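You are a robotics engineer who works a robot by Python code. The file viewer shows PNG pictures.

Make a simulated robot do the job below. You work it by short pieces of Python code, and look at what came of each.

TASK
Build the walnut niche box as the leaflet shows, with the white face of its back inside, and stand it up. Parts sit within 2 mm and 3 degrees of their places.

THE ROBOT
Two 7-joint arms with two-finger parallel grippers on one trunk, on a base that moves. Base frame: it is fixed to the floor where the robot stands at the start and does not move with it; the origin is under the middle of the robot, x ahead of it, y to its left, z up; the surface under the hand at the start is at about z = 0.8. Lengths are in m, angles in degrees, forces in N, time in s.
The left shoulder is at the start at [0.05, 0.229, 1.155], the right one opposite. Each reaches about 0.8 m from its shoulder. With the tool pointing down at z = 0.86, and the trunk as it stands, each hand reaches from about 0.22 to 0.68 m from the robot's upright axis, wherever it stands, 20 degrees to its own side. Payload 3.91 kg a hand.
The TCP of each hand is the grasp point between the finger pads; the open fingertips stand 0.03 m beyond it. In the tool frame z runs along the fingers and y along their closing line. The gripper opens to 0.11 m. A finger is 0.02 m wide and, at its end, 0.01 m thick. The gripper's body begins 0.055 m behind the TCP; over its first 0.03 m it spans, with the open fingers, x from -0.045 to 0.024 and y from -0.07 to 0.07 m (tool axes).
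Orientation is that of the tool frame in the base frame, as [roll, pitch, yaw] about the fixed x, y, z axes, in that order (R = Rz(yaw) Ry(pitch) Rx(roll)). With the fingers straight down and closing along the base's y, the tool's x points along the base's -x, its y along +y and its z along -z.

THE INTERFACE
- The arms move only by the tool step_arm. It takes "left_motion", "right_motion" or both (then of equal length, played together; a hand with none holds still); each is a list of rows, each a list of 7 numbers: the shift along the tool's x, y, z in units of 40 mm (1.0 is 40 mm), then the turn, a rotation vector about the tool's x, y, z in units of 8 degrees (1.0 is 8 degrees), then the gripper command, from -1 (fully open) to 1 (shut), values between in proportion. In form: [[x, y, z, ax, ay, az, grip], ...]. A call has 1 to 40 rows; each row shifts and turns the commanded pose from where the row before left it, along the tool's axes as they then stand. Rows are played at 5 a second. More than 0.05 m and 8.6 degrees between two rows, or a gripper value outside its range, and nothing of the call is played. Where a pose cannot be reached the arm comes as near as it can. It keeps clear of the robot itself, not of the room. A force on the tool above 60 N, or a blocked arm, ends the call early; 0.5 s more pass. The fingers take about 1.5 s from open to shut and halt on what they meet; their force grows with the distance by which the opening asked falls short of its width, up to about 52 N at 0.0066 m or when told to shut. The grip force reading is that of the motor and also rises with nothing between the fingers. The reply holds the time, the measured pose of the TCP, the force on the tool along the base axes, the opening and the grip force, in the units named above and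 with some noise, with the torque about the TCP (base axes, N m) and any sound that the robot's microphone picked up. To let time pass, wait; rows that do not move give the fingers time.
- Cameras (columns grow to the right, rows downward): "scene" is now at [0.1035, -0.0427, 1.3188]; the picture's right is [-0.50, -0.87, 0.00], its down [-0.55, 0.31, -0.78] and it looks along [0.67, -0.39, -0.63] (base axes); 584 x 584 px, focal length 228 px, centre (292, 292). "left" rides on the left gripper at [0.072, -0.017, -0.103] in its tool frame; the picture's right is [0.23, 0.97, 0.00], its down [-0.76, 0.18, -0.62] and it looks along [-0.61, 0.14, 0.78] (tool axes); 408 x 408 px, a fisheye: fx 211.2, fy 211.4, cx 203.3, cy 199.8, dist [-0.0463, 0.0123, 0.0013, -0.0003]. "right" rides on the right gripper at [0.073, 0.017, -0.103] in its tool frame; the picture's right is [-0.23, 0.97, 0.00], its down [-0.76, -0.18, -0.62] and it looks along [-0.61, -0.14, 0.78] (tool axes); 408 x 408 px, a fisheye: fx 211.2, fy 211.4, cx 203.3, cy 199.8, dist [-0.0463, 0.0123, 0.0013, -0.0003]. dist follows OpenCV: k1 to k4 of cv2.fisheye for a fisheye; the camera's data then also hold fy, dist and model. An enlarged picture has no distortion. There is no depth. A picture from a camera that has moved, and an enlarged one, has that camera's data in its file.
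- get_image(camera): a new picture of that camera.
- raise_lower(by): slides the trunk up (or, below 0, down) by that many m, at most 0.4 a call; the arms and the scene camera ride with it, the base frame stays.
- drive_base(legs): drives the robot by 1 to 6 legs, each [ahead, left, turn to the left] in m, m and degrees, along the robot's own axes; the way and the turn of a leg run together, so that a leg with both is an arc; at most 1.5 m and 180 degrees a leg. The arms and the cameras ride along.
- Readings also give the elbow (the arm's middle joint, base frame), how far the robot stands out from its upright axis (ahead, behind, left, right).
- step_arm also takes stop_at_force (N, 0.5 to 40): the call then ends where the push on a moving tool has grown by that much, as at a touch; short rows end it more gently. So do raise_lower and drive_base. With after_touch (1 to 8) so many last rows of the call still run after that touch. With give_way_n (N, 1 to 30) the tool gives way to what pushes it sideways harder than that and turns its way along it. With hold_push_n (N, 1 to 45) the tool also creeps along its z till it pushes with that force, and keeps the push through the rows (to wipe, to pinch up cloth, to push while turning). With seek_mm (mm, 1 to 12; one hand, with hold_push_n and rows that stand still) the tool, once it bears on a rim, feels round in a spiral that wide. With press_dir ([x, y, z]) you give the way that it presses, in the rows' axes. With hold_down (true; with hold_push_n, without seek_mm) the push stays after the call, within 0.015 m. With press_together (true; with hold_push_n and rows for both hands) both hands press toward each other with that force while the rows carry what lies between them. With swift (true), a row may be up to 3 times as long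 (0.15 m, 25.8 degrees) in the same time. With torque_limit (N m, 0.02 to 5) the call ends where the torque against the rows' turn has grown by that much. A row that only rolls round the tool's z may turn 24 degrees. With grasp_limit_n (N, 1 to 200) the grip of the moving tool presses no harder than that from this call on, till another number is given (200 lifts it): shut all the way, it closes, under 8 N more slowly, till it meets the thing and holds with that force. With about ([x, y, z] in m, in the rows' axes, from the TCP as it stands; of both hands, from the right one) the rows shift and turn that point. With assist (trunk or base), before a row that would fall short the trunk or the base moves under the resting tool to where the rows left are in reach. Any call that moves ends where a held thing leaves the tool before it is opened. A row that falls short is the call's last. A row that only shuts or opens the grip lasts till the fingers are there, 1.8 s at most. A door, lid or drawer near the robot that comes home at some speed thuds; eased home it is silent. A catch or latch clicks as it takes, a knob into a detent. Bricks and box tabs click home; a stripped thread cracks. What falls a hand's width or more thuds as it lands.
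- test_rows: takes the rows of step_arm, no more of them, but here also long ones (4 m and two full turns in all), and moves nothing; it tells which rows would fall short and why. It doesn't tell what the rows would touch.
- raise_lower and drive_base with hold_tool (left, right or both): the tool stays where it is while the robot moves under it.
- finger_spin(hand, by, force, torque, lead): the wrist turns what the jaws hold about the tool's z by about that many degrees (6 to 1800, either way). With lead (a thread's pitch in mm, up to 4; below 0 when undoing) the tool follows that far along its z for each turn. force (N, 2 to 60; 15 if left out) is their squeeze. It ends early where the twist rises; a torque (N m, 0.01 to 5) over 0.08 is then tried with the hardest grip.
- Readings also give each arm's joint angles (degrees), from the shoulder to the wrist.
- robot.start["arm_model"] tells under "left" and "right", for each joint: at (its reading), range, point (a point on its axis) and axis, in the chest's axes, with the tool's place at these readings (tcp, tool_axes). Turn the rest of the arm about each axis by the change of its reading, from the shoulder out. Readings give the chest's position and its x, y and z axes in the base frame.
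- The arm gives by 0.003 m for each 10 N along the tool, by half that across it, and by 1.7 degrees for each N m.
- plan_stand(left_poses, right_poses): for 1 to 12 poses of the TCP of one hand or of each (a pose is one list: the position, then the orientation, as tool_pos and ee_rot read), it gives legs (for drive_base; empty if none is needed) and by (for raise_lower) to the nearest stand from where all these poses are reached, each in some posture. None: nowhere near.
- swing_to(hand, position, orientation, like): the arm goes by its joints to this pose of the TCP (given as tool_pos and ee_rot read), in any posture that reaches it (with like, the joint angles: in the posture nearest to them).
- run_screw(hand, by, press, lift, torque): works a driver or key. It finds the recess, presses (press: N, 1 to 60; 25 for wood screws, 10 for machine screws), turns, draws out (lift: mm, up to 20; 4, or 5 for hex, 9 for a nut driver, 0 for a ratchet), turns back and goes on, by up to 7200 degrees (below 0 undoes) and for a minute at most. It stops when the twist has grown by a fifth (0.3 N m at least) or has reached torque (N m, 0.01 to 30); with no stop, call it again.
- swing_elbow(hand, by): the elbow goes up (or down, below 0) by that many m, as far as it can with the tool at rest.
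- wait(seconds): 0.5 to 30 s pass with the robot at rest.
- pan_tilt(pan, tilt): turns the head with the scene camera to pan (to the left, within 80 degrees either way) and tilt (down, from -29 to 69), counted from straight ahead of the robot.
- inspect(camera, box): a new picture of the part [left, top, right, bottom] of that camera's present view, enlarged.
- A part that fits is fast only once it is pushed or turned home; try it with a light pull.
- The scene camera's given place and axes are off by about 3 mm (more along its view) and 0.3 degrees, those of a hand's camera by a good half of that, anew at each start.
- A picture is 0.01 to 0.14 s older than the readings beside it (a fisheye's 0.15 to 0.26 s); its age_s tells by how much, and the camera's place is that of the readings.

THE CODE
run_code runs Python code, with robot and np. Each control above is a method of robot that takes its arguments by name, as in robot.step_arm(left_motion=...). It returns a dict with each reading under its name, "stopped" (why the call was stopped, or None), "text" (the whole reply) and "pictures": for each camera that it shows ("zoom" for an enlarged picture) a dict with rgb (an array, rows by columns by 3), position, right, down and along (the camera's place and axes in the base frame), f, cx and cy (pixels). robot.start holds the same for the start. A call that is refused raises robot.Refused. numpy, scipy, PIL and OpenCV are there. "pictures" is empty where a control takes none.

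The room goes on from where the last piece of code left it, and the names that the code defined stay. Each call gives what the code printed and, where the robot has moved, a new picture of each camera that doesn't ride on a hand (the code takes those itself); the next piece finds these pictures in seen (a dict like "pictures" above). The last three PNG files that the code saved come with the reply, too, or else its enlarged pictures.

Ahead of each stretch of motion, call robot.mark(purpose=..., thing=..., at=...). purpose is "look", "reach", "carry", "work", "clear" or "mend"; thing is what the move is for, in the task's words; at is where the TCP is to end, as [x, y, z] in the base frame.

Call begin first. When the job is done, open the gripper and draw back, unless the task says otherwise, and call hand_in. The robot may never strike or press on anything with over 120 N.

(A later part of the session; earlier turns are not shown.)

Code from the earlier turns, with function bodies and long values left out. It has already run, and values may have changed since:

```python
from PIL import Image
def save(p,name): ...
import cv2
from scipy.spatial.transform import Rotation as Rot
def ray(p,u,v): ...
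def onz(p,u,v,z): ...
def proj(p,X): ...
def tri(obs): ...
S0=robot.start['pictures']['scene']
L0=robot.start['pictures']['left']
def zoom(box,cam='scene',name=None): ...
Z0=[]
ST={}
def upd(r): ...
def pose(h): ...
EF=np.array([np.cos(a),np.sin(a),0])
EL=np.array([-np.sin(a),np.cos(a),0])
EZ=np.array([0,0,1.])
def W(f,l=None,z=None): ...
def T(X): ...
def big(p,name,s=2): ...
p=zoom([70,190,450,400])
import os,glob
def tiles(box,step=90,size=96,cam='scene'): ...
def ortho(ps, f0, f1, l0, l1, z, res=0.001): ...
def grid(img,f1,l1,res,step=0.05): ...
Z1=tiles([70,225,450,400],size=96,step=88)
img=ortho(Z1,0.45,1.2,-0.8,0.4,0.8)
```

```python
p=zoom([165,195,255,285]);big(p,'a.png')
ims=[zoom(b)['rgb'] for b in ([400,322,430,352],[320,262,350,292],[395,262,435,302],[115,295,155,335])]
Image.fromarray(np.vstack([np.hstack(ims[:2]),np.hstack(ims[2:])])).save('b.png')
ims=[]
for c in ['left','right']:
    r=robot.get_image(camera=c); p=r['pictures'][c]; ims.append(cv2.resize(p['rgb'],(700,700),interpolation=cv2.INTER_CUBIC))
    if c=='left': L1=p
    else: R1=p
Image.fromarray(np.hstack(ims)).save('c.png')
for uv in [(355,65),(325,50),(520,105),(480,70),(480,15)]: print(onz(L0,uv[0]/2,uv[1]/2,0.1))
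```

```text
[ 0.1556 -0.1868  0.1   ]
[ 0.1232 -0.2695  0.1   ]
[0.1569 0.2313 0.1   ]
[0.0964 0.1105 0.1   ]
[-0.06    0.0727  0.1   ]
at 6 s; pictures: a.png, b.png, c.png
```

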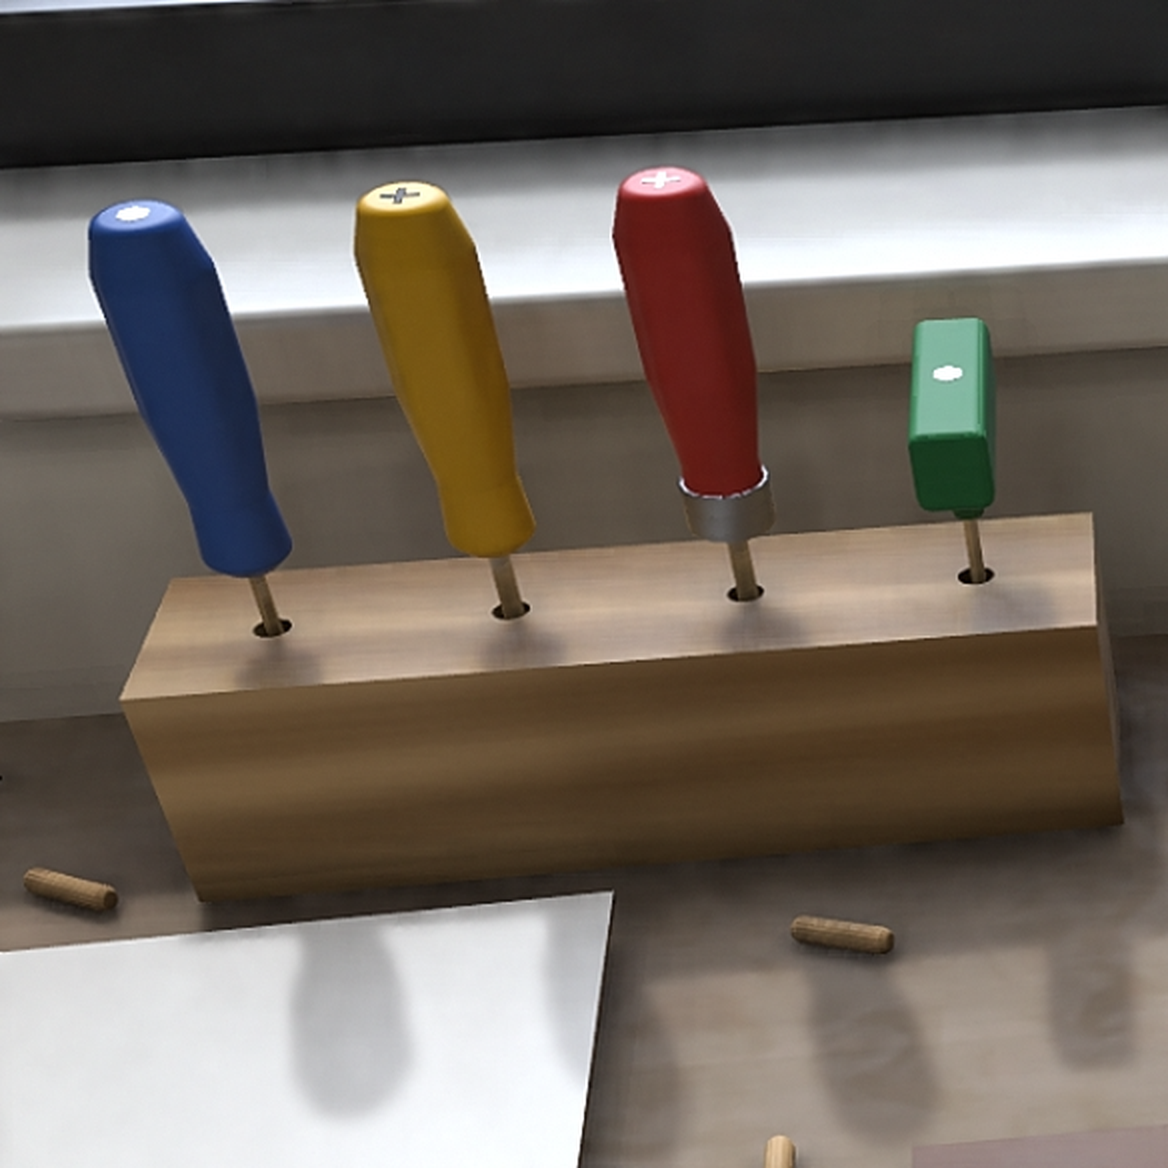

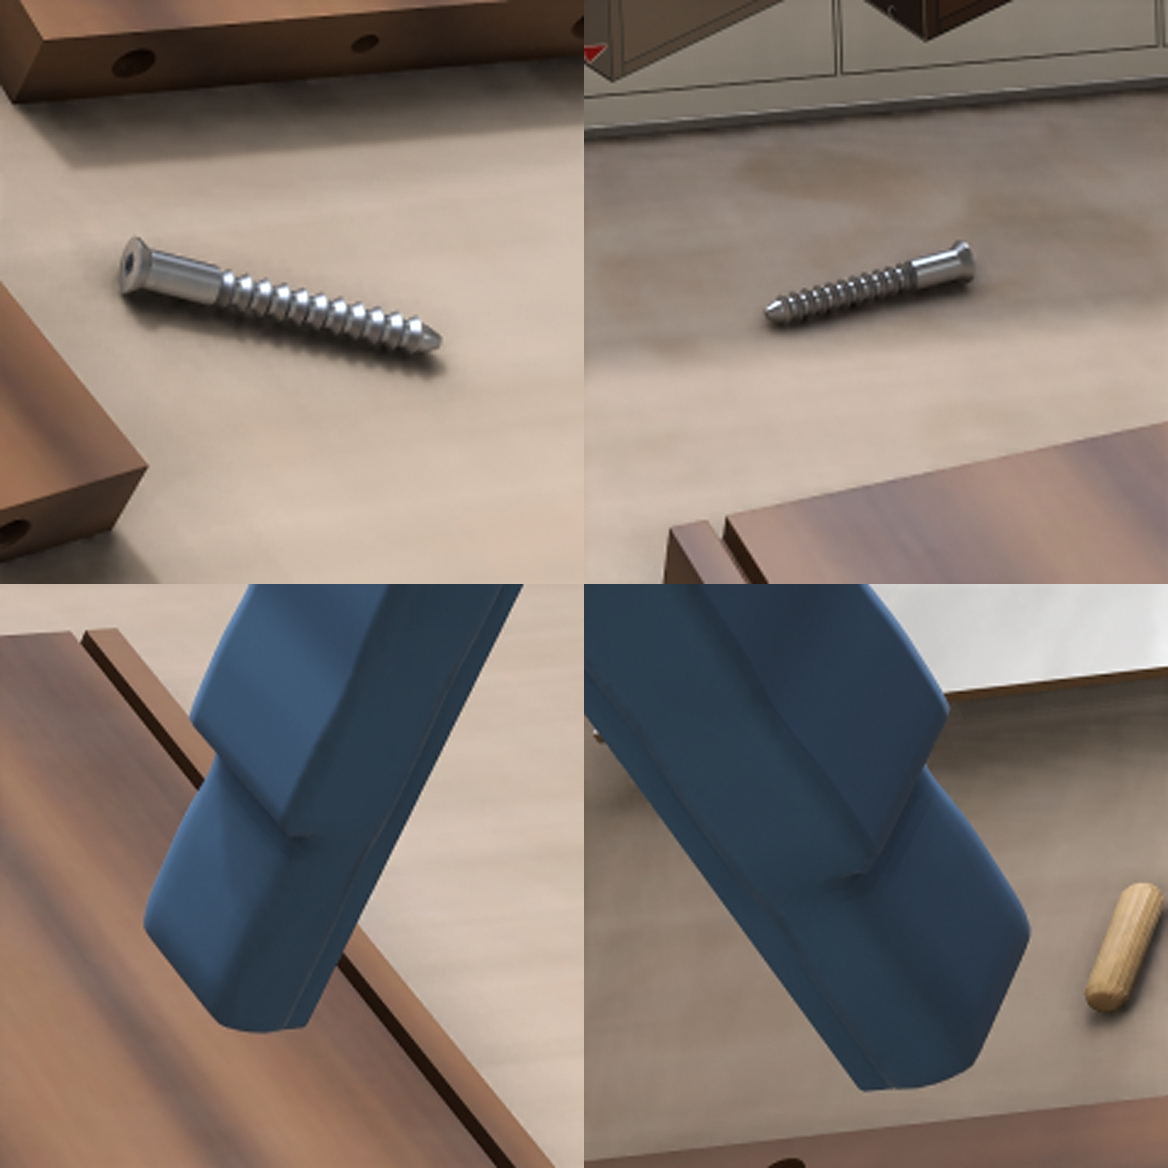

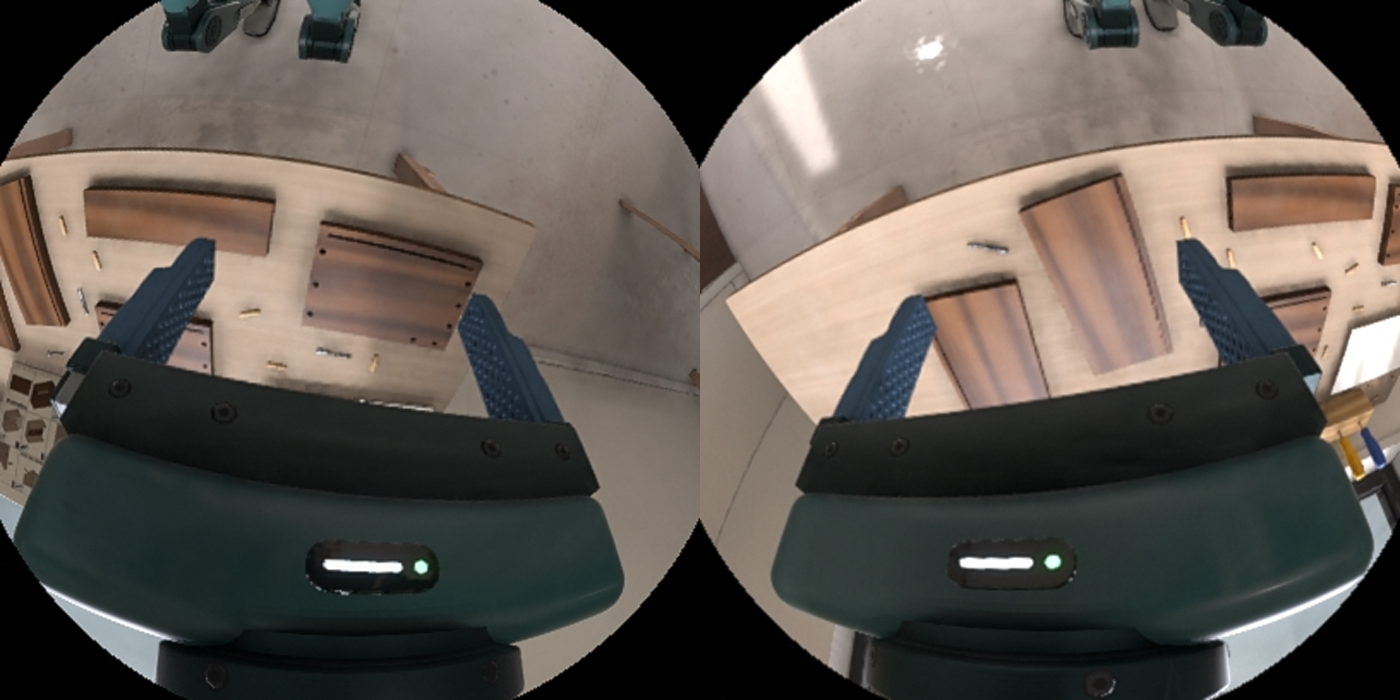

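```python
S1=robot.get_image(camera='scene')['pictures']['scene']
print({k:v for k,v in S1.items() if k!='rgb'})
def fw(p,u,v,f):
    o,d=ray(p,u,v); return T(o+d*(f-o@EF)/(d@EF))
q=lambda u,v:(p_r,u/2,v/2)
p_r=zoom([165,195,255,285])
print('rack bottom',T(onz(p_r,200/2,901/2,0.8)),T(onz(p_r,1123/2,823/2,0.8)))
f0=T(onz(p_r,200/2,901/2,0.8))[0]
print('rack top',fw(p_r,120/2,699/2,f0),fw(p_r,1097/2,626/2,f0))
zt=fw(p_r,120/2,699/2,f0)[2]
for uv in [(272,628),(510,610),(745,593),(975,576),(172,578),(1092,513)]: print(T(onz(p_r,uv[0]/2,uv[1]/2,zt)))
fh=T(onz(p_r,975/2,576/2,zt))[0]
for uv in [(133,213),(400,195),(660,180),(947,373),(968,516)]: print(fw(p_r,uv[0]/2,uv[1]/2,fh))
print('sill corner',tri([(S0,186,216),(S1,118,224)]), T(tri([(S0,186,216),(S1,118,224)])[0]))
def eul(R): return list(Rot.from_matrix(R).as_euler('xyz',degrees=True))
def mkR(z,y):
    z=np.array(z,float);z/=np.linalg.norm(z);y=np.array(y,float);y-=z*(y@z);y/=np.linalg.norm(y)
    return np.stack([np.cross(y,z),y,z],1)
def P6(p,R): return [float(x) for x in list(p)+eul(R)]
Rd=mkR(-EZ,EL)
for P in [W(1.07,-0.05,0.93),W(1.07,0.14,0.98),W(1.115,0.265,0.83)]:
    print(robot.plan_stand(left_poses=[P6(P,Rd)]))
ims=[zoom(b)['rgb'] for b in ([168,204,184,220],[230,216,246,232])]
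Image.fromarray(np.hstack(ims)).save('b.png')
```

```text
{'position': array([ 0.1663, -0.2429,  1.3131]), 'right': array([-0.5476, -0.8367,  0.    ]), 'down': array([-0.5599,  0.3665, -0.7431]), 'along': array([ 0.6218, -0.407 , -0.6692]), 'f': 227.5, 'cx': 292.0, 'cy': 292.0, 'age_s': 0.027}
rack bottom [1.0385 0.1742 0.8   ] [ 1.0407 -0.1004  0.8   ]
rack top [1.0385 0.1741 0.8697] [ 1.0385 -0.1011  0.8702]
[1.0733 0.1392 0.8697]
[1.074  0.0713 0.8697]
[1.0742 0.0031 0.8697]
[ 1.0747 -0.0648  0.8697]
[1.1084 0.1749 0.8697]
[ 1.1095 -0.1     0.8697]
[1.0747 0.1379 0.9936]
[1.0747 0.0689 0.9944]
[1.0747 0.0007 0.9946]
[ 1.0747 -0.0666  0.9345]
[ 1.0747 -0.0657  0.8895]
sill corner (array([ 1.2224, -0.1343,  0.929 ]), [0.006445432985135524, 0.006445432985135401]) [1.1653 0.3928 0.929 ]
{'stopped': None, 'text': 'legs: [[0.15, 0.075, 0.0], [0.0, 0.0, -90.0]]\nby: 0.0', 'legs': [[0.15, 0.075, 0.0], [0.0, 0.0, -90.0]], 'by': 0.0, 'pictures': {}}
{'stopped': None, 'text': 'legs: [[0.15, 0.15, 0.0], [0.0, 0.0, -90.0]]\nby: 0.0', 'legs': [[0.15, 0.15, 0.0], [0.0, 0.0, -90.0]], 'by': 0.0, 'pictures': {}}
{'stopped': None, 'text': 'legs: [[0.45, 0.825, 0.0], [0.0, 0.0, -90.0]]\nby: 0.0', 'legs': [[0.45, 0.825, 0.0], [0.0, 0.0, -90.0]], 'by': 0.0, 'pictures': {}}
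at 6 s; pictures: scene, b.png
```

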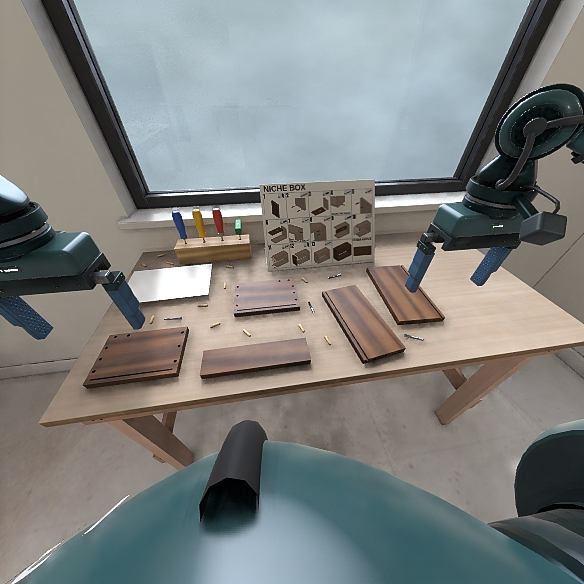

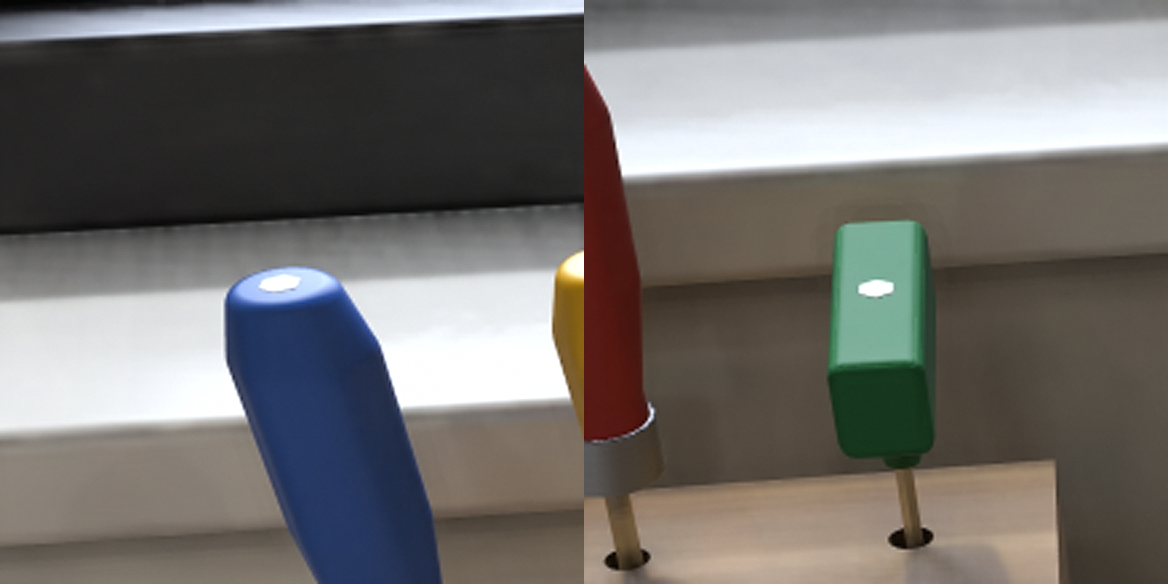

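```python
AM=robot.start['arm_model']
def _rod(a,t):
    K=np.array([[0,-a[2],a[1]],[a[2],0,-a[0]],[-a[1],a[0],0]]);return np.eye(3)+np.sin(t)*K+(1-np.cos(t))*K@K
class Arm:
    def __init__(s,h):
        m=AM[h];s.q0=np.array(m['at']);s.rng=np.array(m['range']);s.pt=np.array(m['point']);s.ax=np.array(m['axis']);s.ax/=np.linalg.norm(s.ax,axis=1)[:,None]
        s.tcp=np.array(m['tcp']);s.R0=np.array(m['tool_axes']).T;s.h=h
    def fk(s,q):
        R=np.eye(3);t=np.zeros(3);P=[];A=[]
        for i in range(7):
            P.append(R@s.pt[i]+t);A.append(R@s.ax[i])
            Ri=_rod(s.ax[i],np.radians(q[i]-s.q0[i]));t=t+R@(s.pt[i]-Ri@s.pt[i]);R=R@Ri
        return R@s.tcp+t,R@s.R0,np.array(P),np.array(A)
    def margin(s,q): return np.minimum(q-s.rng[:,0],s.rng[:,1]-q)
    def ik(s,p,R,q,it=60,null=0.3):
        q=np.array(q,float)
        for k in range(it):
            pc,Rc,P,A=s.fk(q)
            e=np.r_[p-pc,0.25*Rot.from_matrix(R@Rc.T).as_rotvec()]
            J=np.vstack([np.cross(A,pc-P).T,0.25*A.T])
            Ji=J.T@np.linalg.inv(J@J.T+2e-4*np.eye(6))
            dq=Ji@e
            if null and k<it-12:
                g=np.exp(-(q-s.rng[:,0])/20)-np.exp(-(s.rng[:,1]-q)/20)
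                dq+=null*(np.eye(7)-Ji@J)@g
            n=np.abs(dq).max()
            if n>0.35: dq*=0.35/n
            q=np.clip(q+np.degrees(dq),s.rng[:,0],s.rng[:,1])
            if n<2e-4: break
        pc,Rc,P,A=s.fk(q)
        return q,np.linalg.norm(p-pc)+0.25*np.linalg.norm(Rot.from_matrix(R@Rc.T).as_rotvec())
ARM={h:Arm(h) for h in('left','right')}
def chest():
    return np.array(ST['chest position']),np.array(ST['chest axes']).T
for h in ARM:
    c,C=chest();p,R,P,A=ARM[h].fk(np.array(ST[h+'_joint angles']));print(c+C@p,ST[h+'_tool_pos'],c+C@P[3],ST[h+'_elbow'])
    print(ARM[h].fk(np.array([0,0,0,90,0,0,0.]))[:2])
print('robot in table frame',T([0.0678,-0.1849,0]))
for f in (0.8,0.85,0.88,0.91,0.94,0.97):
    r=robot.plan_stand(left_poses=[P6(W(f,0.09,0.95),Rd)],right_poses=[P6(W(f,-0.37,0.95),Rd)]);print(f,r['text'])
```

```text
[ 0.4842 -0.127   1.0938] [0.4842, -0.1285, 1.0942] [0.4786 0.1587 1.1906] [0.4791, 0.1579, 1.1904]
(array([ 0.56  ,  0.229 , -0.3299]), array([[ 0.0001, -0.    ,  1.    ],
       [-0.0002,  1.    ,  0.    ],
       [-1.    , -0.0002,  0.0001]]))
[ 0.2708 -0.6205  1.0952] [0.2703, -0.6223, 1.0957] [-0.0234 -0.6777  1.3091] [-0.0237, -0.6798, 1.3081]
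(array([ 0.5601, -0.2289, -0.33  ]), array([[ 0.    , -0.    ,  1.    ],
       [ 0.0003,  1.    ,  0.    ],
       [-1.    ,  0.0003,  0.    ]]))
robot in table frame [ 0.1393 -0.1392  0.    ]
0.8 legs: [[0.15, 0.0, 0.0]]
by: 0.0
0.85 legs: [[0.15, 0.0, 0.0]]
by: 0.0
0.88 legs: [[0.15, 0.0, 0.0]]
by: 0.0
0.91 legs: [[0.15, 0.0, 0.0]]
by: 0.0
0.94 legs: None
by: None
0.97 legs: None
by: None
at 6 s; pictures: scene
```

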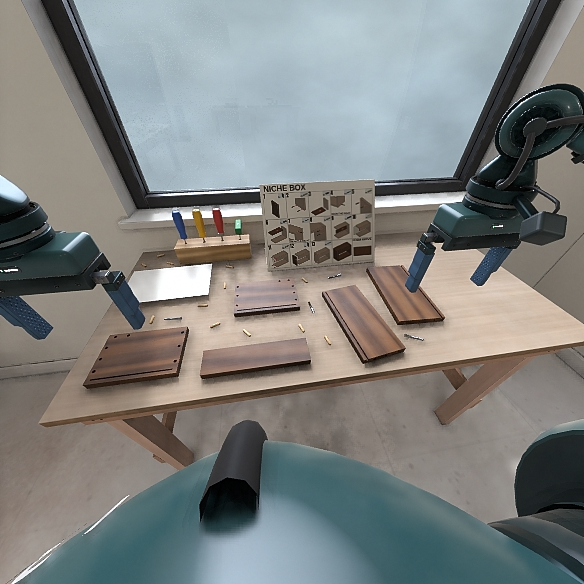

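```python
CAL={c:np.zeros(6) for c in('scene','left','right')}
def tag(p,cam):
    p=dict(p);p['cam']=cam
    for k in('position','right','down','along'): p[k]=np.array(p[k],float)
    if cam=='scene': p['Rf']=np.stack([p['right'],p['down'],p['along']],1)
    else: p['Rf']=pose(cam)[1]; p['tcp']=pose(cam)[0]
    p['raw']={k:p[k].copy() for k in('position','right','down','along')}
    return cal(p)
def cal(p,c=None):
    c=CAL[p['cam']] if c is None else c
    D=p['Rf']@Rot.from_rotvec(c[3:]).as_matrix()@p['Rf'].T
    p['position']=p['raw']['position']+p['Rf']@c[:3]
    for k in('right','down','along'): p[k]=D@p['raw'][k]
    return p
def clean():
    for f in glob.glob('*_zoom.png'): 
        try: os.remove(f)
        except: pass
def snap(cam):
    r=robot.get_image(camera=cam); return tag(r['pictures'][cam],cam)
def zoom(box,cam='scene',name=None):
    p=tag(robot.inspect(camera=cam,box=[int(round(b)) for b in box])['pictures']['zoom'],cam)
    if name: save(p,name)
    return p
def zat(cam,X,size=None,full=None):
    full=full or snap(cam);N=full['rgb'].shape[0]
    size=size or (96 if cam=='scene' else 68)
    u,v=proj(full,X)[0];u=np.clip(u-size/2,0,N-size);v=np.clip(v-size/2,0,N-size)
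    return zoom([round(u),round(v),round(u)+size,round(v)+size],cam)
Z0=[tag(p,'scene') for p in Z0];Z1=[tag(p,'scene') for p in Z1]
def patch(p,X,half,res,e1=None,e2=None):
    e1=-EL if e1 is None else e1; e2=-EF if e2 is None else e2
    g=np.arange(-half,half+res/2,res);A,B=np.meshgrid(g,g)
    P=X+A[...,None]*e1+B[...,None]*e2
    uv=proj(p,P.reshape(-1,3)).reshape(A.shape+(2,)).astype(np.float32)
    return cv2.remap(p['rgb'],uv[...,0]-0.5,uv[...,1]-0.5,cv2.INTER_CUBIC),P
def find_hole(p,X,r=0.004,half=0.012,dbg=None):
    uv=proj(p,X)[0];N=p['rgb'].shape[0]
    if not(15<uv[0]<N-15 and 15<uv[1]<N-15): return None
    res=0.0001;im,P=patch(p,X,half,res);g=cv2.GaussianBlur(im.astype(np.float32).mean(2),(0,0),1.5)
    n=g.shape[0];yy,xx=np.mgrid[:n,:n];k=int(r/res)
    ky,kx=np.mgrid[-k-15:k+16,-k-15:k+16];rr=np.hypot(kx,ky)
    ker=((rr>k+2)&(rr<k+14))/((rr>k+2)&(rr<k+14)).sum()-(rr<k-3)/(rr<k-3).sum()
    s=cv2.filter2D(g,-1,ker.astype(np.float32),borderType=cv2.BORDER_REPLICATE);s[np.hypot(xx-n/2,yy-n/2)>(half-r)/res]=-1e9
    cy,cx=np.unravel_index(s.argmax(),s.shape);c=np.array([cx,cy],float)
    for it in range(2):
        th=np.linspace(0,2*np.pi,72,endpoint=False);rs=np.arange(k-14,k+14,0.25)
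        xs=(c[0]+np.cos(th)[:,None]*rs).astype(np.float32);ys=(c[1]+np.sin(th)[:,None]*rs).astype(np.float32)
        pr=cv2.remap(g,xs,ys,cv2.INTER_LINEAR);d=np.gradient(pr,axis=1)
        from scipy.ndimage import gaussian_filter1d
        d=gaussian_filter1d(d,6,axis=1);i=d.argmax(1);re=rs[i];w=np.ones(72,bool)
        A=np.stack([np.cos(th),np.sin(th),np.ones(72)],1)
        for j in range(4):
            x=np.linalg.lstsq(A[w],re[w],rcond=None)[0];e=A@x-re;w=np.abs(e)<max(1.0,2*np.median(np.abs(e)))
        c=c+x[:2]
    Xc=P[0,0]+(P[0,1]-P[0,0])*c[0]+(P[1,0]-P[0,0])*c[1]
    if dbg is not None:
        im=im.copy();cv2.circle(im,(int(c[0]*16),int(c[1]*16)),int(x[2]*16),(0,255,0),1,cv2.LINE_AA,4);dbg.append(im)
    return dict(X=Xc,uv=proj(p,Xc)[0],r=x[2]*res,rms=float(np.median(np.abs(e)))*res,s=float(s.max()))
def sheet(ims,name,cols=6,size=None):
    if size: ims=[cv2.resize(i,(size,size),interpolation=cv2.INTER_CUBIC) for i in ims]
    ims=list(ims)
    while len(ims)%cols and len(ims)>cols: ims.append(np.zeros_like(ims[0]))
    Image.fromarray(np.vstack([np.hstack(ims[i:i+cols]) for i in range(0,len(ims),cols)])).save(name)
# rough hole places from the top view (plane 0.8) carried up to 0.816
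def from_ortho(u,v,z):
    X=W(1.2-v*0.001,0.4-u*0.001,0.8);o=S1['position'];return o+(X-o)*(z-o[2])/(0.8-o[2])
HA={n:from_ortho(u,v,0.816) for n,(u,v) in dict(Ab1=(304,598),Abs=(303.5,553),Ab2=(303.5,507),At1=(115,599),Ats=(115,565),At2=(114.5,531),Ar1=(124,497),Ar2=(157,497),
   Bb1=(451.5,421.5),Bbs=(451.5,376),Bb2=(451.5,330),Bt1=(640,421.5),Bts=(640,387),Bt2=(640,353),Br1=(630.5,319),Br2=(597.5,319)).items()}
OBS=[]
full={c:snap(c) for c in('scene','left','right')}
dbg=[]
for n,X in HA.items():
    out=[]
    views=[('s1',zat('scene',X,full=full['scene']))]
    b=max(Z0,key=lambda p:-np.abs(proj(p,X)[0]-292).max());views.append(('s0',b))
    views.append(('L',zat('left',X,full=full['left'])));views.append(('R',zat('right',X,full=full['right'])))
    for vn,p in views:
        h=find_hole(p,X,dbg=dbg)
        if h and h['s']>12 and h['rms']<0.00025 and 0.003<h['r']<0.0048:
            OBS.append((n,p,h['uv'],vn));out.append('%s %s r%.1f'%(vn,np.round(T(h['X'])[:2]*1000,1),h['r']*1000))
    print(n,*out)
print({k:v for k,v in p.items() if k not in('rgb','raw')},p['rgb'].shape)
clean();sheet(dbg,'a.png',cols=8,size=140)
```

```text
Ab1 s1 [591.   88.6] r3.9 s0 [591.   87.7] r3.8 L [593.   80.5] r3.9 R [591.4  82.1] r3.6
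Abs s1 [635.2  88.9] r3.6 s0 [635.1  88. ] r3.5 L [637.3  80.8] r3.6 R [635.2  82.1] r3.4
Ab2 s1 [679.3  89.2] r3.9 s0 [679.1  88.4] r3.8 L [681.5  81. ] r3.9 R [679.3  82.5] r3.8
At1 s1 [590.  271.7] r3.9 s0 [589.9 270.3] r3.9 L [591.7 264. ] r3.9
Ats s1 [623.1 271.9] r3.6 s0 [623.1 270.6] r3.6 L [625.  264.2] r3.6
At2 s1 [656.3 272.1] r3.9 s0 [656.1 270.8] r3.9 L [658.1 264.3] r3.9
Ar1 s1 [689.4 263.3] r3.9 s0 [689.3 262. ] r3.9 L [691.5 255.4] r3.9
Ar2 s1 [689.6 231.1] r3.9 s0 [689.4 229.9] r3.8 L [691.8 223.3] r3.9
Bb1 s1 [762.5 -54.3] r3.9 s0 [762.1 -54.8] r3.8 L [765.4 -63.1] r3.9 R [762.8 -60.4] r3.7
Bbs s1 [806.7 -54.2] r3.6 s0 [806.2 -54.7] r3.5 L [810.  -62.8] r3.6 R [806.9 -60.3] r3.5
Bb2 s1 [850.7 -54.2] r3.9 s0 [850.2 -54.6] r3.8 R [851.  -60.3] r3.7
Bt1 s1 [ 762.4 -236.8] r3.9 s0 [ 762.1 -236.9] r3.9 L [ 765.7 -246.4] r3.7
Bts s1 [ 795.5 -236.8] r3.6 s0 [ 795.  -236.8] r3.5
Bt2 s1 [ 828.5 -236.7] r3.8 s0 [ 828.  -236.7] r3.8
Br1 s1 [ 861.5 -227.6] r3.8 s0 [ 861.  -227.6] r3.8
Br2 s1 [ 861.5 -195.5] r3.8 s0 [ 861.  -195.7] r3.8
{'position': array([ 0.2104, -0.5752,  1.1972]), 'right': array([ 0.6206,  0.7842, -0.0022]), 'down': array([ 0.6137, -0.4838,  0.624 ]), 'along': array([ 0.4881, -0.3886, -0.7815]), 'f': 807.1, 'cx': -341.7, 'cy': 122.7, 'age_s': 0.232, 'cam': 'right', 'Rf': array([[-0.9048,  0.4258, -0.0015],
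       [ 0.4258,  0.9048, -0.0032],
       [-0.    , -0.0035, -1.    ]]), 'tcp': array([ 0.2703, -0.6223,  1.0957])} (408, 408, 3)
at 6 s; pictures: a.png
```

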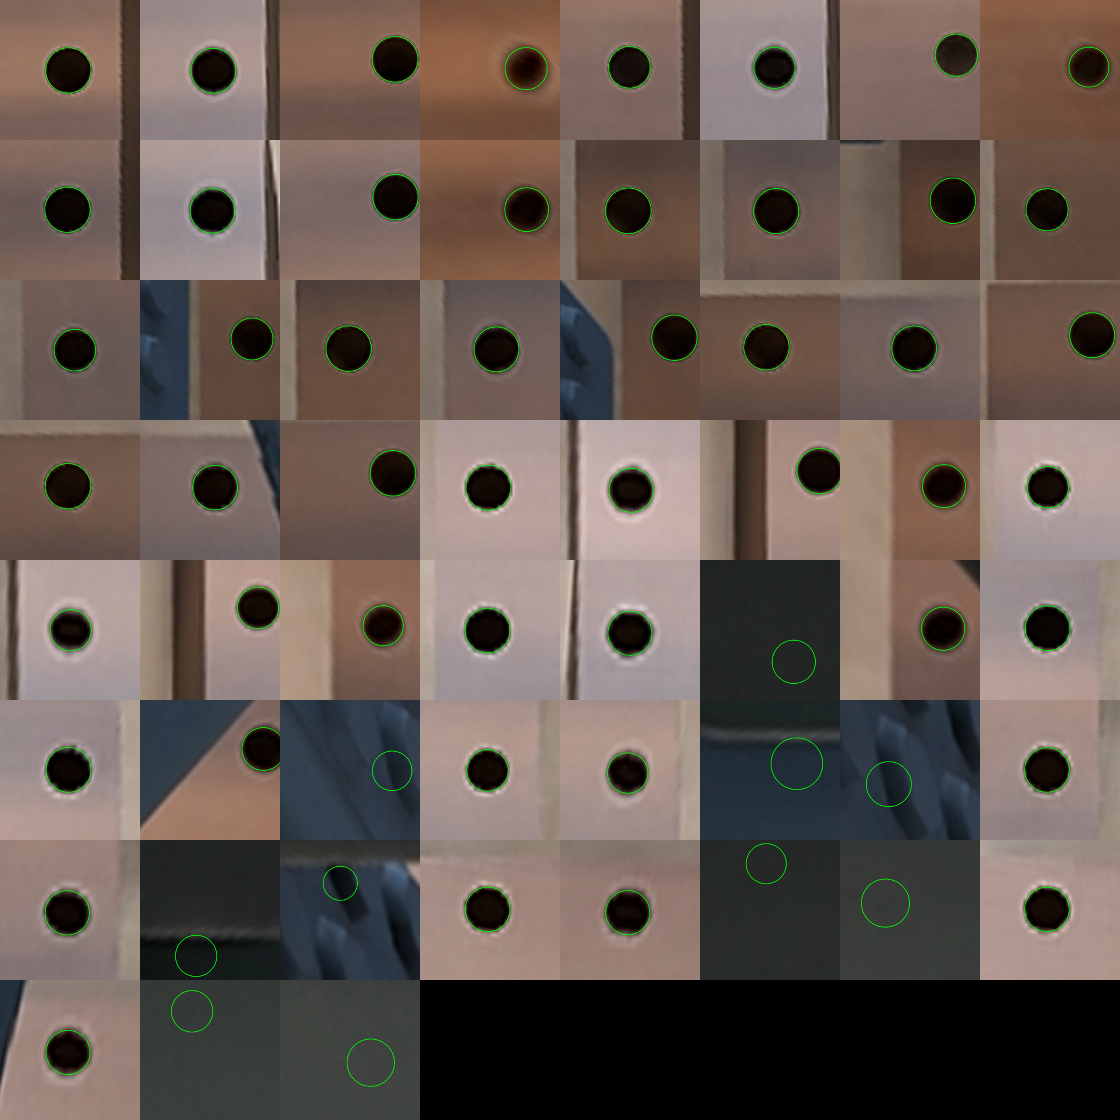

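```python
from scipy.optimize import least_squares
PT0=dict(HA);FLAT={n:'top' for n in HA}   # points that share a height
ZPRI={'top':(0.816,0.005)}
def bundle(verbose=True,extra=None):
    names=sorted({o[0] for o in OBS});vs=sorted({o[3] for o in OBS});cams=['scene','left','right'];zs=sorted(ZPRI)
    ni={n:i for i,n in enumerate(names)};vi={v:i for i,v in enumerate(vs)}
    sg=np.r_[[.003,.003,.005],[np.radians(.3)]*3,[.002]*3,[np.radians(.2)]*3,[.002]*3,[np.radians(.2)]*3]
    sv=np.r_[[.0003]*3,[np.radians(.05)]*3]
    def unpack(x):
        c=(x[:18]*sg).reshape(3,6);k=18;v=x[k:k+6*len(vs)].reshape(-1,6)*sv;k+=6*len(vs)
        z={n:ZPRI[n][0]+x[k+i]*ZPRI[n][1] for i,n in enumerate(zs)};k+=len(zs)
        P=np.array([PT0[n] for n in names])+x[k:].reshape(-1,3)*0.001
        for n in names:
            if n in FLAT: P[ni[n],2]=z[FLAT[n]]
        return c,v,z,P
    pre=[]
    for n,p,uv,vn in OBS:
        q=dict(p);q.update(p['raw']);o,d=ray(q,*uv);pre.append((ni[n],cams.index(p['cam']),vi[vn],o,p['Rf'],p['Rf'].T@d))
    I=np.array([a[0] for a in pre]);C=np.array([a[1] for a in pre]);V=np.array([a[2] for a in pre]);O=np.array([a[3] for a in pre]);RF=np.array([a[4] for a in pre]);D=np.array([a[5] for a in pre])
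    def err(x):
        c,v,z,P=unpack(x);cc=c[C]+v[V]
        o=O+np.einsum('nij,nj->ni',RF,cc[:,:3]);d=np.einsum('nij,nj->ni',RF,Rot.from_rotvec(cc[:,3:]).apply(D))
        return np.cross(P[I]-o,d)
    npri=18+6*len(vs)+len(zs)
    def res(x):
        e=err(x)/0.00015; n=np.linalg.norm(e,axis=1,keepdims=True); e=e/np.sqrt(np.maximum(1,n/3))
        return np.r_[e.ravel(),x[:npri],x[npri:]*0.01]
    s=least_squares(res,np.zeros(npri+3*len(names)));c,v,z,P=unpack(s.x)
    cov=np.linalg.inv(s.jac.T@s.jac);sd=np.sqrt(np.diag(cov))
    for i,k in enumerate(cams): CAL[k]=c[i]
    if verbose:
        for i,k in enumerate(cams): print(k,np.round(c[i,:3]*1000,2),np.round(np.degrees(c[i,3:]),3),'sd',np.round(sd[6*i:6*i+3]*sg[6*i:6*i+3]*1000,2),np.round(np.degrees(sd[6*i+3:6*i+6]*sg[6*i+3:6*i+6]),3))
        print('z',z,'rms mm',np.sqrt((err(s.x)**2).sum(1).mean())*1000,'view dev',np.abs(v/sv).max(), 'pt sd',sd[npri:npri+2])
    return {n:P[ni[n]] for n in names},z
PT,zz=bundle()
for n in PT: print(n,np.round(T(PT[n])*1000,1))
```

```text
scene [ 3.69 -0.92  0.94] [ 0.08   0.132 -0.046] sd [1.46 1.56 1.61] [0.095 0.093 0.1  ]
left [0.22 1.61 1.13] [ 0.001 -0.001  0.015] sd [1.52 1.52 1.44] [0.085 0.132 0.122]
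right [ 0.04  0.08 -0.59] [-0.085 -0.016  0.015] sd [1.56 1.6  1.55] [0.118 0.117 0.131]
z {'top': np.float64(0.8179464763247006)} rms mm 0.04766740262105137 view dev 0.12087084980111293 pt sd [1.8687 1.5088]
Ab1 [591.3  82.1 817.9]
Ab2 [679.2  82.5 817.9]
Abs [635.3  82.3 817.9]
Ar1 [689.2 255.6 817.9]
Ar2 [689.4 223.6 817.9]
At1 [590.2 264.  817.9]
At2 [656.1 264.3 817.9]
Ats [623.1 264.2 817.9]
Bb1 [762.4 -60.4 817.9]
Bb2 [850.5 -60.3 817.9]
Bbs [806.5 -60.3 817.9]
Br1 [ 861.6 -233.3  817.9]
Br2 [ 861.5 -201.3  817.9]
Bt1 [ 762.6 -242.4  817.9]
Bt2 [ 828.6 -242.3  817.9]
Bts [ 795.6 -242.4  817.9]
at 6 s; pictures: none, as the robot has not moved
```

```python
for p in Z0+Z1: cal(p)
S1=tag(S1,'scene')
def edge(ps,A,B,z=None,w=0.004,n=25,sign=0,nrm=None):
    # refine a straight edge from A to B (base frame), searching along nrm; returns two refined end points
    A=np.array(A,float);B=np.array(B,float);t=(B-A)/np.linalg.norm(B-A)
    nrm=np.cross(EZ,t) if nrm is None else np.array(nrm,float);nrm=nrm/np.linalg.norm(nrm)
    from scipy.ndimage import gaussian_filter1d
    S=[];O=[];g=np.arange(-w,w+1e-9,0.00005)
    for s in np.linspace(0.06,0.94,n):
        X=A+(B-A)*s;p=min(ps,key=lambda p:np.abs(proj(p,X)[0]-p['rgb'].shape[0]/2).max())
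        P=X+g[None,:,None]*nrm+np.linspace(-1,1,9)[:,None,None]*t*np.linalg.norm(B-A)/n/2
        uv=proj(p,P.reshape(-1,3)).reshape(9,-1,2).astype(np.float32)
        if uv.min()<0 or uv.max()>p['rgb'].shape[0]: continue
        pr=cv2.remap(p['rgb'].astype(np.float32),uv[...,0]-.5,uv[...,1]-.5,cv2.INTER_CUBIC).mean(0)
        d=gaussian_filter1d(pr,5,axis=0,order=1)
        d=np.linalg.norm(d,axis=1) if sign==0 else sign*d.mean(1)
        S.append(s);O.append(g[d.argmax()])
    S=np.array(S);O=np.array(O);best=None
    for i in range(len(S)):
        for j in range(i+1,len(S)):
            k=(O[j]-O[i])/(S[j]-S[i]);e=np.abs(O-O[i]-k*(S-S[i]));c=np.minimum(e,0.0003).sum()
            if best is None or c<best[0]: best=(c,e<0.0003)
    k=np.polyfit(S[best[1]],O[best[1]],1)
    return A+nrm*k[1],B+nrm*(k[0]+k[1]),best[1].mean()
img=ortho(Z1,0.52,0.9,-0.28,0.32,0.818,0.0005);Image.fromarray(grid(img,0.9,0.32,0.0005,0.02)).save('a.png')
img=ortho(Z1,0.50,0.92,-0.72,-0.24,0.818,0.0005);Image.fromarray(grid(img,0.92,-0.24,0.0005,0.02)).save('b.png')
```

```text
at 6 s; pictures: a.png, b.png
```

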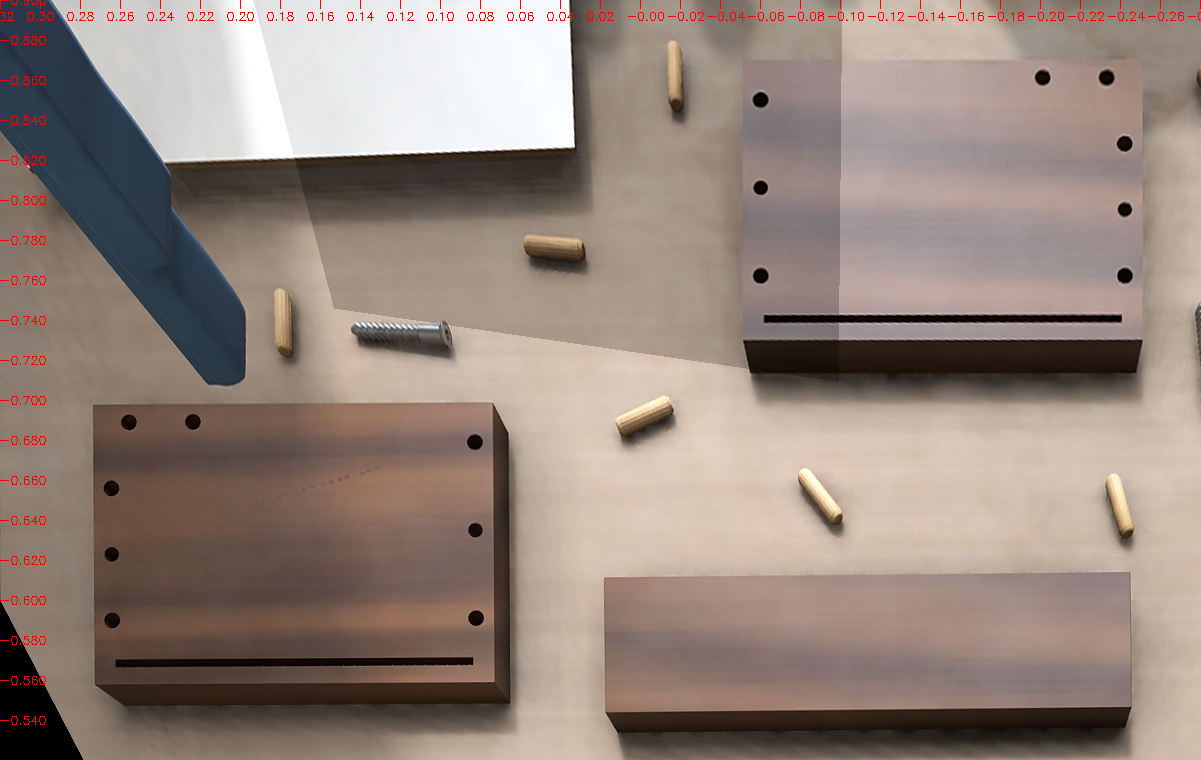

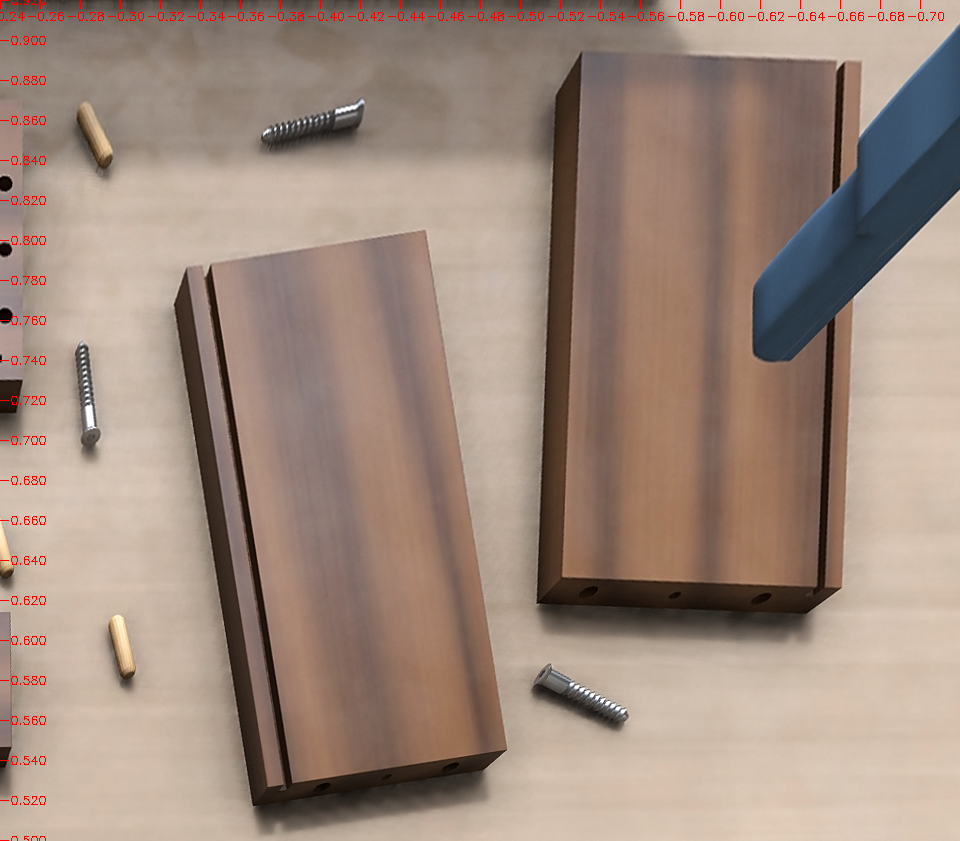

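```python
def quad(ps,C,w=0.003):
    E=[edge(ps,C[i],C[(i+1)%4],w=w) for i in range(4)];out=[]
    for i in range(4):
        a,b=E[i-1],E[i];M=np.stack([(a[1]-a[0])[:2],-(b[1]-b[0])[:2]],1);s=np.linalg.solve(M,(b[0]-a[0])[:2]);out.append(a[0]+s[0]*(a[1]-a[0]))
    out=np.array(out);return out,[round(e[2],2) for e in E]
oa=lambda u,v:W(0.9-v*0.0005,0.32-u*0.0005,0.818);ob=lambda u,v:W(0.92-v*0.0005,-0.24-u*0.0005,0.818)
Q={}
for n,C in dict(A=[oa(95,684),oa(494,682),oa(493,403),oa(93,405)],B=[oa(743,340),oa(1142,340),oa(1142,60),oa(743,60)],
    rail=[oa(605,712),oa(1131,707),oa(1131,572),oa(604,577)],top=[ob(268,787),ob(506,750),ob(426,231),ob(188,267)],bot=[ob(562,577),ob(841,587),ob(860,62),ob(582,52)]).items():
    Q[n],ok=quad(Z1,C,0.002);print(n,ok,np.round(np.linalg.norm(Q[n]-np.roll(Q[n],-1,0),axis=1)*1000,1));print(np.round(T(Q[n])[:,:2]*1000,1).tolist())
Q['back'],ok=quad(Z1,[from_ortho(355,355,0.803)-0.006*EL,from_ortho(349,175,0.803)-0.006*EL,from_ortho(65,184,0.803)-0.006*EL,from_ortho(70,364,0.803)-0.006*EL],0.004)
print(ok,np.round(np.linalg.norm(Q['back']-np.roll(Q['back'],-1,0),axis=1)*1000,1),np.round(T(Q['back'])[:,:2]*1000,1).tolist())
DW0={1:(133,85),2:(87,146),3:(185,150),4:(418,207),5:(407,318),6:(345,407),7:(204,445),8:(391,494),9:(483,535),10:(637,540),11:(701,592),12:(686,328)}
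SC0={1:(938,617),2:(683,462),3:(800,323),4:(266,451)}
ims=[]
for k,(u,v) in list(DW0.items())+list(SC0.items()):
    X=from_ortho(u,v,0.804)-0.006*EL;p=zat('scene',X,full=S1);ims.append(patch(p,X,0.035,0.00025)[0])
clean();sheet(ims,'a.png',cols=4)
```

```text
A [np.float64(1.0), np.float64(1.0), np.float64(1.0), np.float64(1.0)] [200. 140. 200. 140.]
[[558.0, 272.9], [559.2, 73.0], [699.1, 73.8], [698.0, 273.8]]
B [np.float64(1.0), np.float64(0.92), np.float64(0.88), np.float64(0.92)] [199.9 140.1 199.8 140.1]
[[730.2, -51.2], [730.3, -251.1], [870.4, -250.9], [870.3, -51.1]]
rail [np.float64(1.0), np.float64(0.8), np.float64(1.0), np.float64(1.0)] [263.6  67.5 263.4  67.5]
[[544.1, 17.7], [546.8, -245.9], [614.3, -245.0], [611.6, 18.4]]
top [np.float64(1.0), np.float64(1.0), np.float64(1.0), np.float64(1.0)] [121.2 263.1 121.3 263. ]
[[526.7, -373.7], [545.4, -493.4], [805.3, -452.7], [786.5, -332.9]]
bot [np.float64(1.0), np.float64(0.68), np.float64(1.0), np.float64(1.0)] [140.  263.3 140.1 263.5]
[[631.6, -520.8], [626.3, -660.7], [889.4, -670.7], [894.9, -530.7]]
[np.float64(1.0), np.float64(1.0), np.float64(0.4), np.float64(0.8)] [179.7 281.8 179.9 282. ] [[843.8, 38.5], [1023.4, 45.3], [1013.1, 326.9], [833.4, 320.4]]
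at 6 s; pictures: a.png
```

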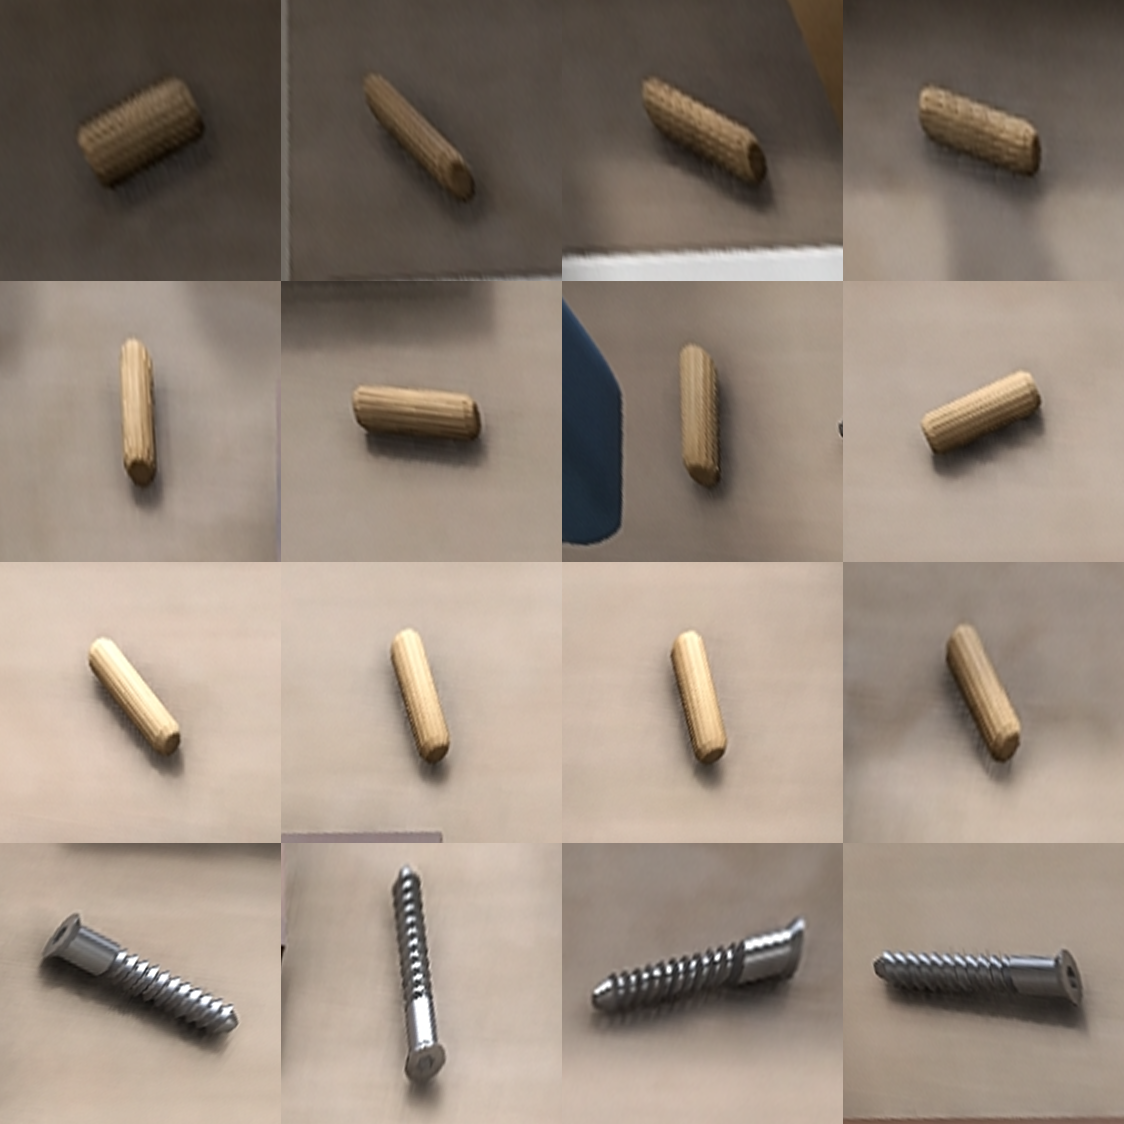

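```python
from scipy.ndimage import gaussian_filter1d
from scipy.optimize import minimize
def perp(d):
    a=np.cross(d,[0,0,1.]) if abs(d[2])<0.9 else np.cross(d,[1.,0,0]);a/=np.linalg.norm(a);return a,np.cross(d,a)
def lathe(c,d,prof,n=32):
    a,b=perp(d);th=np.linspace(0,2*np.pi,n,endpoint=False);ring=np.cos(th)[:,None]*a+np.sin(th)[:,None]*b
    return np.vstack([c+s*d+r*ring for s,r in prof])
DPROF=[(-.015,.0028),(-.0135,.004),(.0135,.004),(.015,.0028)]
def hull2(p,V):
    uv=proj(p,V);i=cv2.convexHull(uv.astype(np.float32),returnPoints=False)[:,0];return uv[i],i
def contour(p,V,ds=1.5):
    H,i=hull2(p,V);H2=np.roll(H,-1,0);L=np.linalg.norm(H2-H,axis=1);cs=np.r_[0,np.cumsum(L)]
    s=np.arange(0,cs[-1],ds);k=np.clip(np.searchsorted(cs,s,side='right')-1,0,len(L)-1);t=(s-cs[k])/np.maximum(L[k],1e-9)
    tn=(H2-H)[k]/np.maximum(L[k],1e-9)[:,None];n=np.stack([tn[:,1],-tn[:,0]],1);P=H[k]+(H2-H)[k]*t[:,None]
    n*=np.sign(((P-H.mean(0))*n).sum(1))[:,None]
    return P,n,(i[k],np.roll(i,-1)[k],t)
def fit_shape(ps,fn,x0,sig,ws=(8,5,3,2),mask=None,feat=None):
    x=np.array(x0,float);x0=x.copy();sig=np.array(sig,float)
    ims=[(feat(p['rgb']) if feat else p['rgb'].astype(np.float32)) for p in ps]
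    for w in ws:
        D=[]
        for p,im in zip(ps,ims):
            V=fn(x);P,n,(i,j,t)=contour(p,V);g=np.arange(-w-3,w+3.01,0.25)
            S=(P[:,None]+g[None,:,None]*n[:,None]).astype(np.float32)
            pr=cv2.remap(im,S[...,0]-.5,S[...,1]-.5,cv2.INTER_CUBIC);pr=pr.reshape(len(P),len(g),-1)
            pr=gaussian_filter1d(pr,1.0,axis=0,mode='wrap')
            d=np.linalg.norm(gaussian_filter1d(pr,3,axis=1,order=1),axis=2)*np.exp(-0.5*(g/w)**2);d[:,np.abs(g)>w]=0
            k=d.argmax(1);wt=np.minimum(d.max(1)/(np.median(d.max(1))+1e-9),1.0)
            N=p['rgb'].shape[0];wt*=((P>3)&(P<N-3)).all(1)
            if mask is not None: wt*=mask(p,V[i]*(1-t[:,None])+V[j]*t[:,None],P,x)
            D.append((p,P+g[k][:,None]*n,n,i,j,t,wt))
        def res(y):
            V=fn(x+y*sig);out=[]
            for p,E,n,i,j,t,wt in D:
                uv=proj(p,V);out.append(wt*(((uv[i]*(1-t[:,None])+uv[j]*t[:,None])-E)*n).sum(1))
            return np.r_[np.concatenate(out),(x+y*sig-x0)/sig]
        s=least_squares(res,np.zeros(len(x)),loss='cauchy',f_scale=max(0.6,w/4));x=x+s.x*sig
    return x,float(np.median(np.abs(s.fun[np.abs(s.fun)>0])))
def show(p,Vs,half=None,size=280,c=None,lines=()):
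    Vs=Vs if isinstance(Vs,list) else [Vs]
    uv=proj(p,np.vstack(Vs)) if Vs else None;c=(uv.min(0)+uv.max(0))/2 if c is None else np.array(c,float)
    half=half or (uv.max(0)-uv.min(0)).max()*0.7+5;s=size/(2*half)
    M=np.array([[s,0,size/2-s*(c[0]-.5)-.5],[0,s,size/2-s*(c[1]-.5)-.5]]);im=cv2.warpAffine(p['rgb'],M,(size,size),flags=cv2.INTER_CUBIC)
    f=lambda uv:np.round((((uv-c)*s+size/2)-.5)*16).astype(np.int32)
    for V in Vs: cv2.polylines(im,[f(hull2(p,V)[0])],True,(0,255,0),1,cv2.LINE_AA,4)
    for L in lines: cv2.polylines(im,[f(proj(p,L))],False,(255,0,255),1,cv2.LINE_AA,4)
    return im
hd=lambda a:np.cos(np.radians(a))*EF+np.sin(np.radians(a))*EL
ZT=0.800
def dowel_flat(x): return lathe(W(x[0],x[1],ZT+0.004),hd(x[2]),DPROF)
A0={1:-60,2:42,3:58,4:70,5:2,6:85,7:3,8:-65,9:35,10:14,11:12,12:23}
DW={};ims=[]
for k,(u,v) in DW0.items():
    X=from_ortho(u,v,0.804)-0.006*EL+(0.002*EL if k==1 else 0);p=zat('scene',X,full=S1)
    x,e=fit_shape([p],dowel_flat,list(T(X)[:2])+[A0[k]],[.003,.003,10]);DW[k]=x;print(k,np.round(x*[1000,1000,1],1),round(e,2));ims.append(show(p,dowel_flat(x)))
clean();sheet(ims,'a.png',cols=4)
```

```text
1 [1109.8  257.1  -60.7] 0.13
2 [1048.2  303.7   44.6] 0.19
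3 [1045.9  205.5   60.9] 0.24
4 [989.3 -24.2  69.4] 0.06
5 [879.  -13.9   1.7] 0.18
6 [784.8  47.3  83.8] 0.33
7 [752.2 187.7   1.7] 0.26
8 [699.3   1.1 -68.2] 0.33
9 [663.  -88.1  38.2] 0.12
10 [ 658.1 -241.9   16.3] 0.1
11 [ 606.1 -304.7   13.6] 0.15
12 [ 869.1 -290.8   25.5] 0.06
at 6 s; pictures: a.png
```

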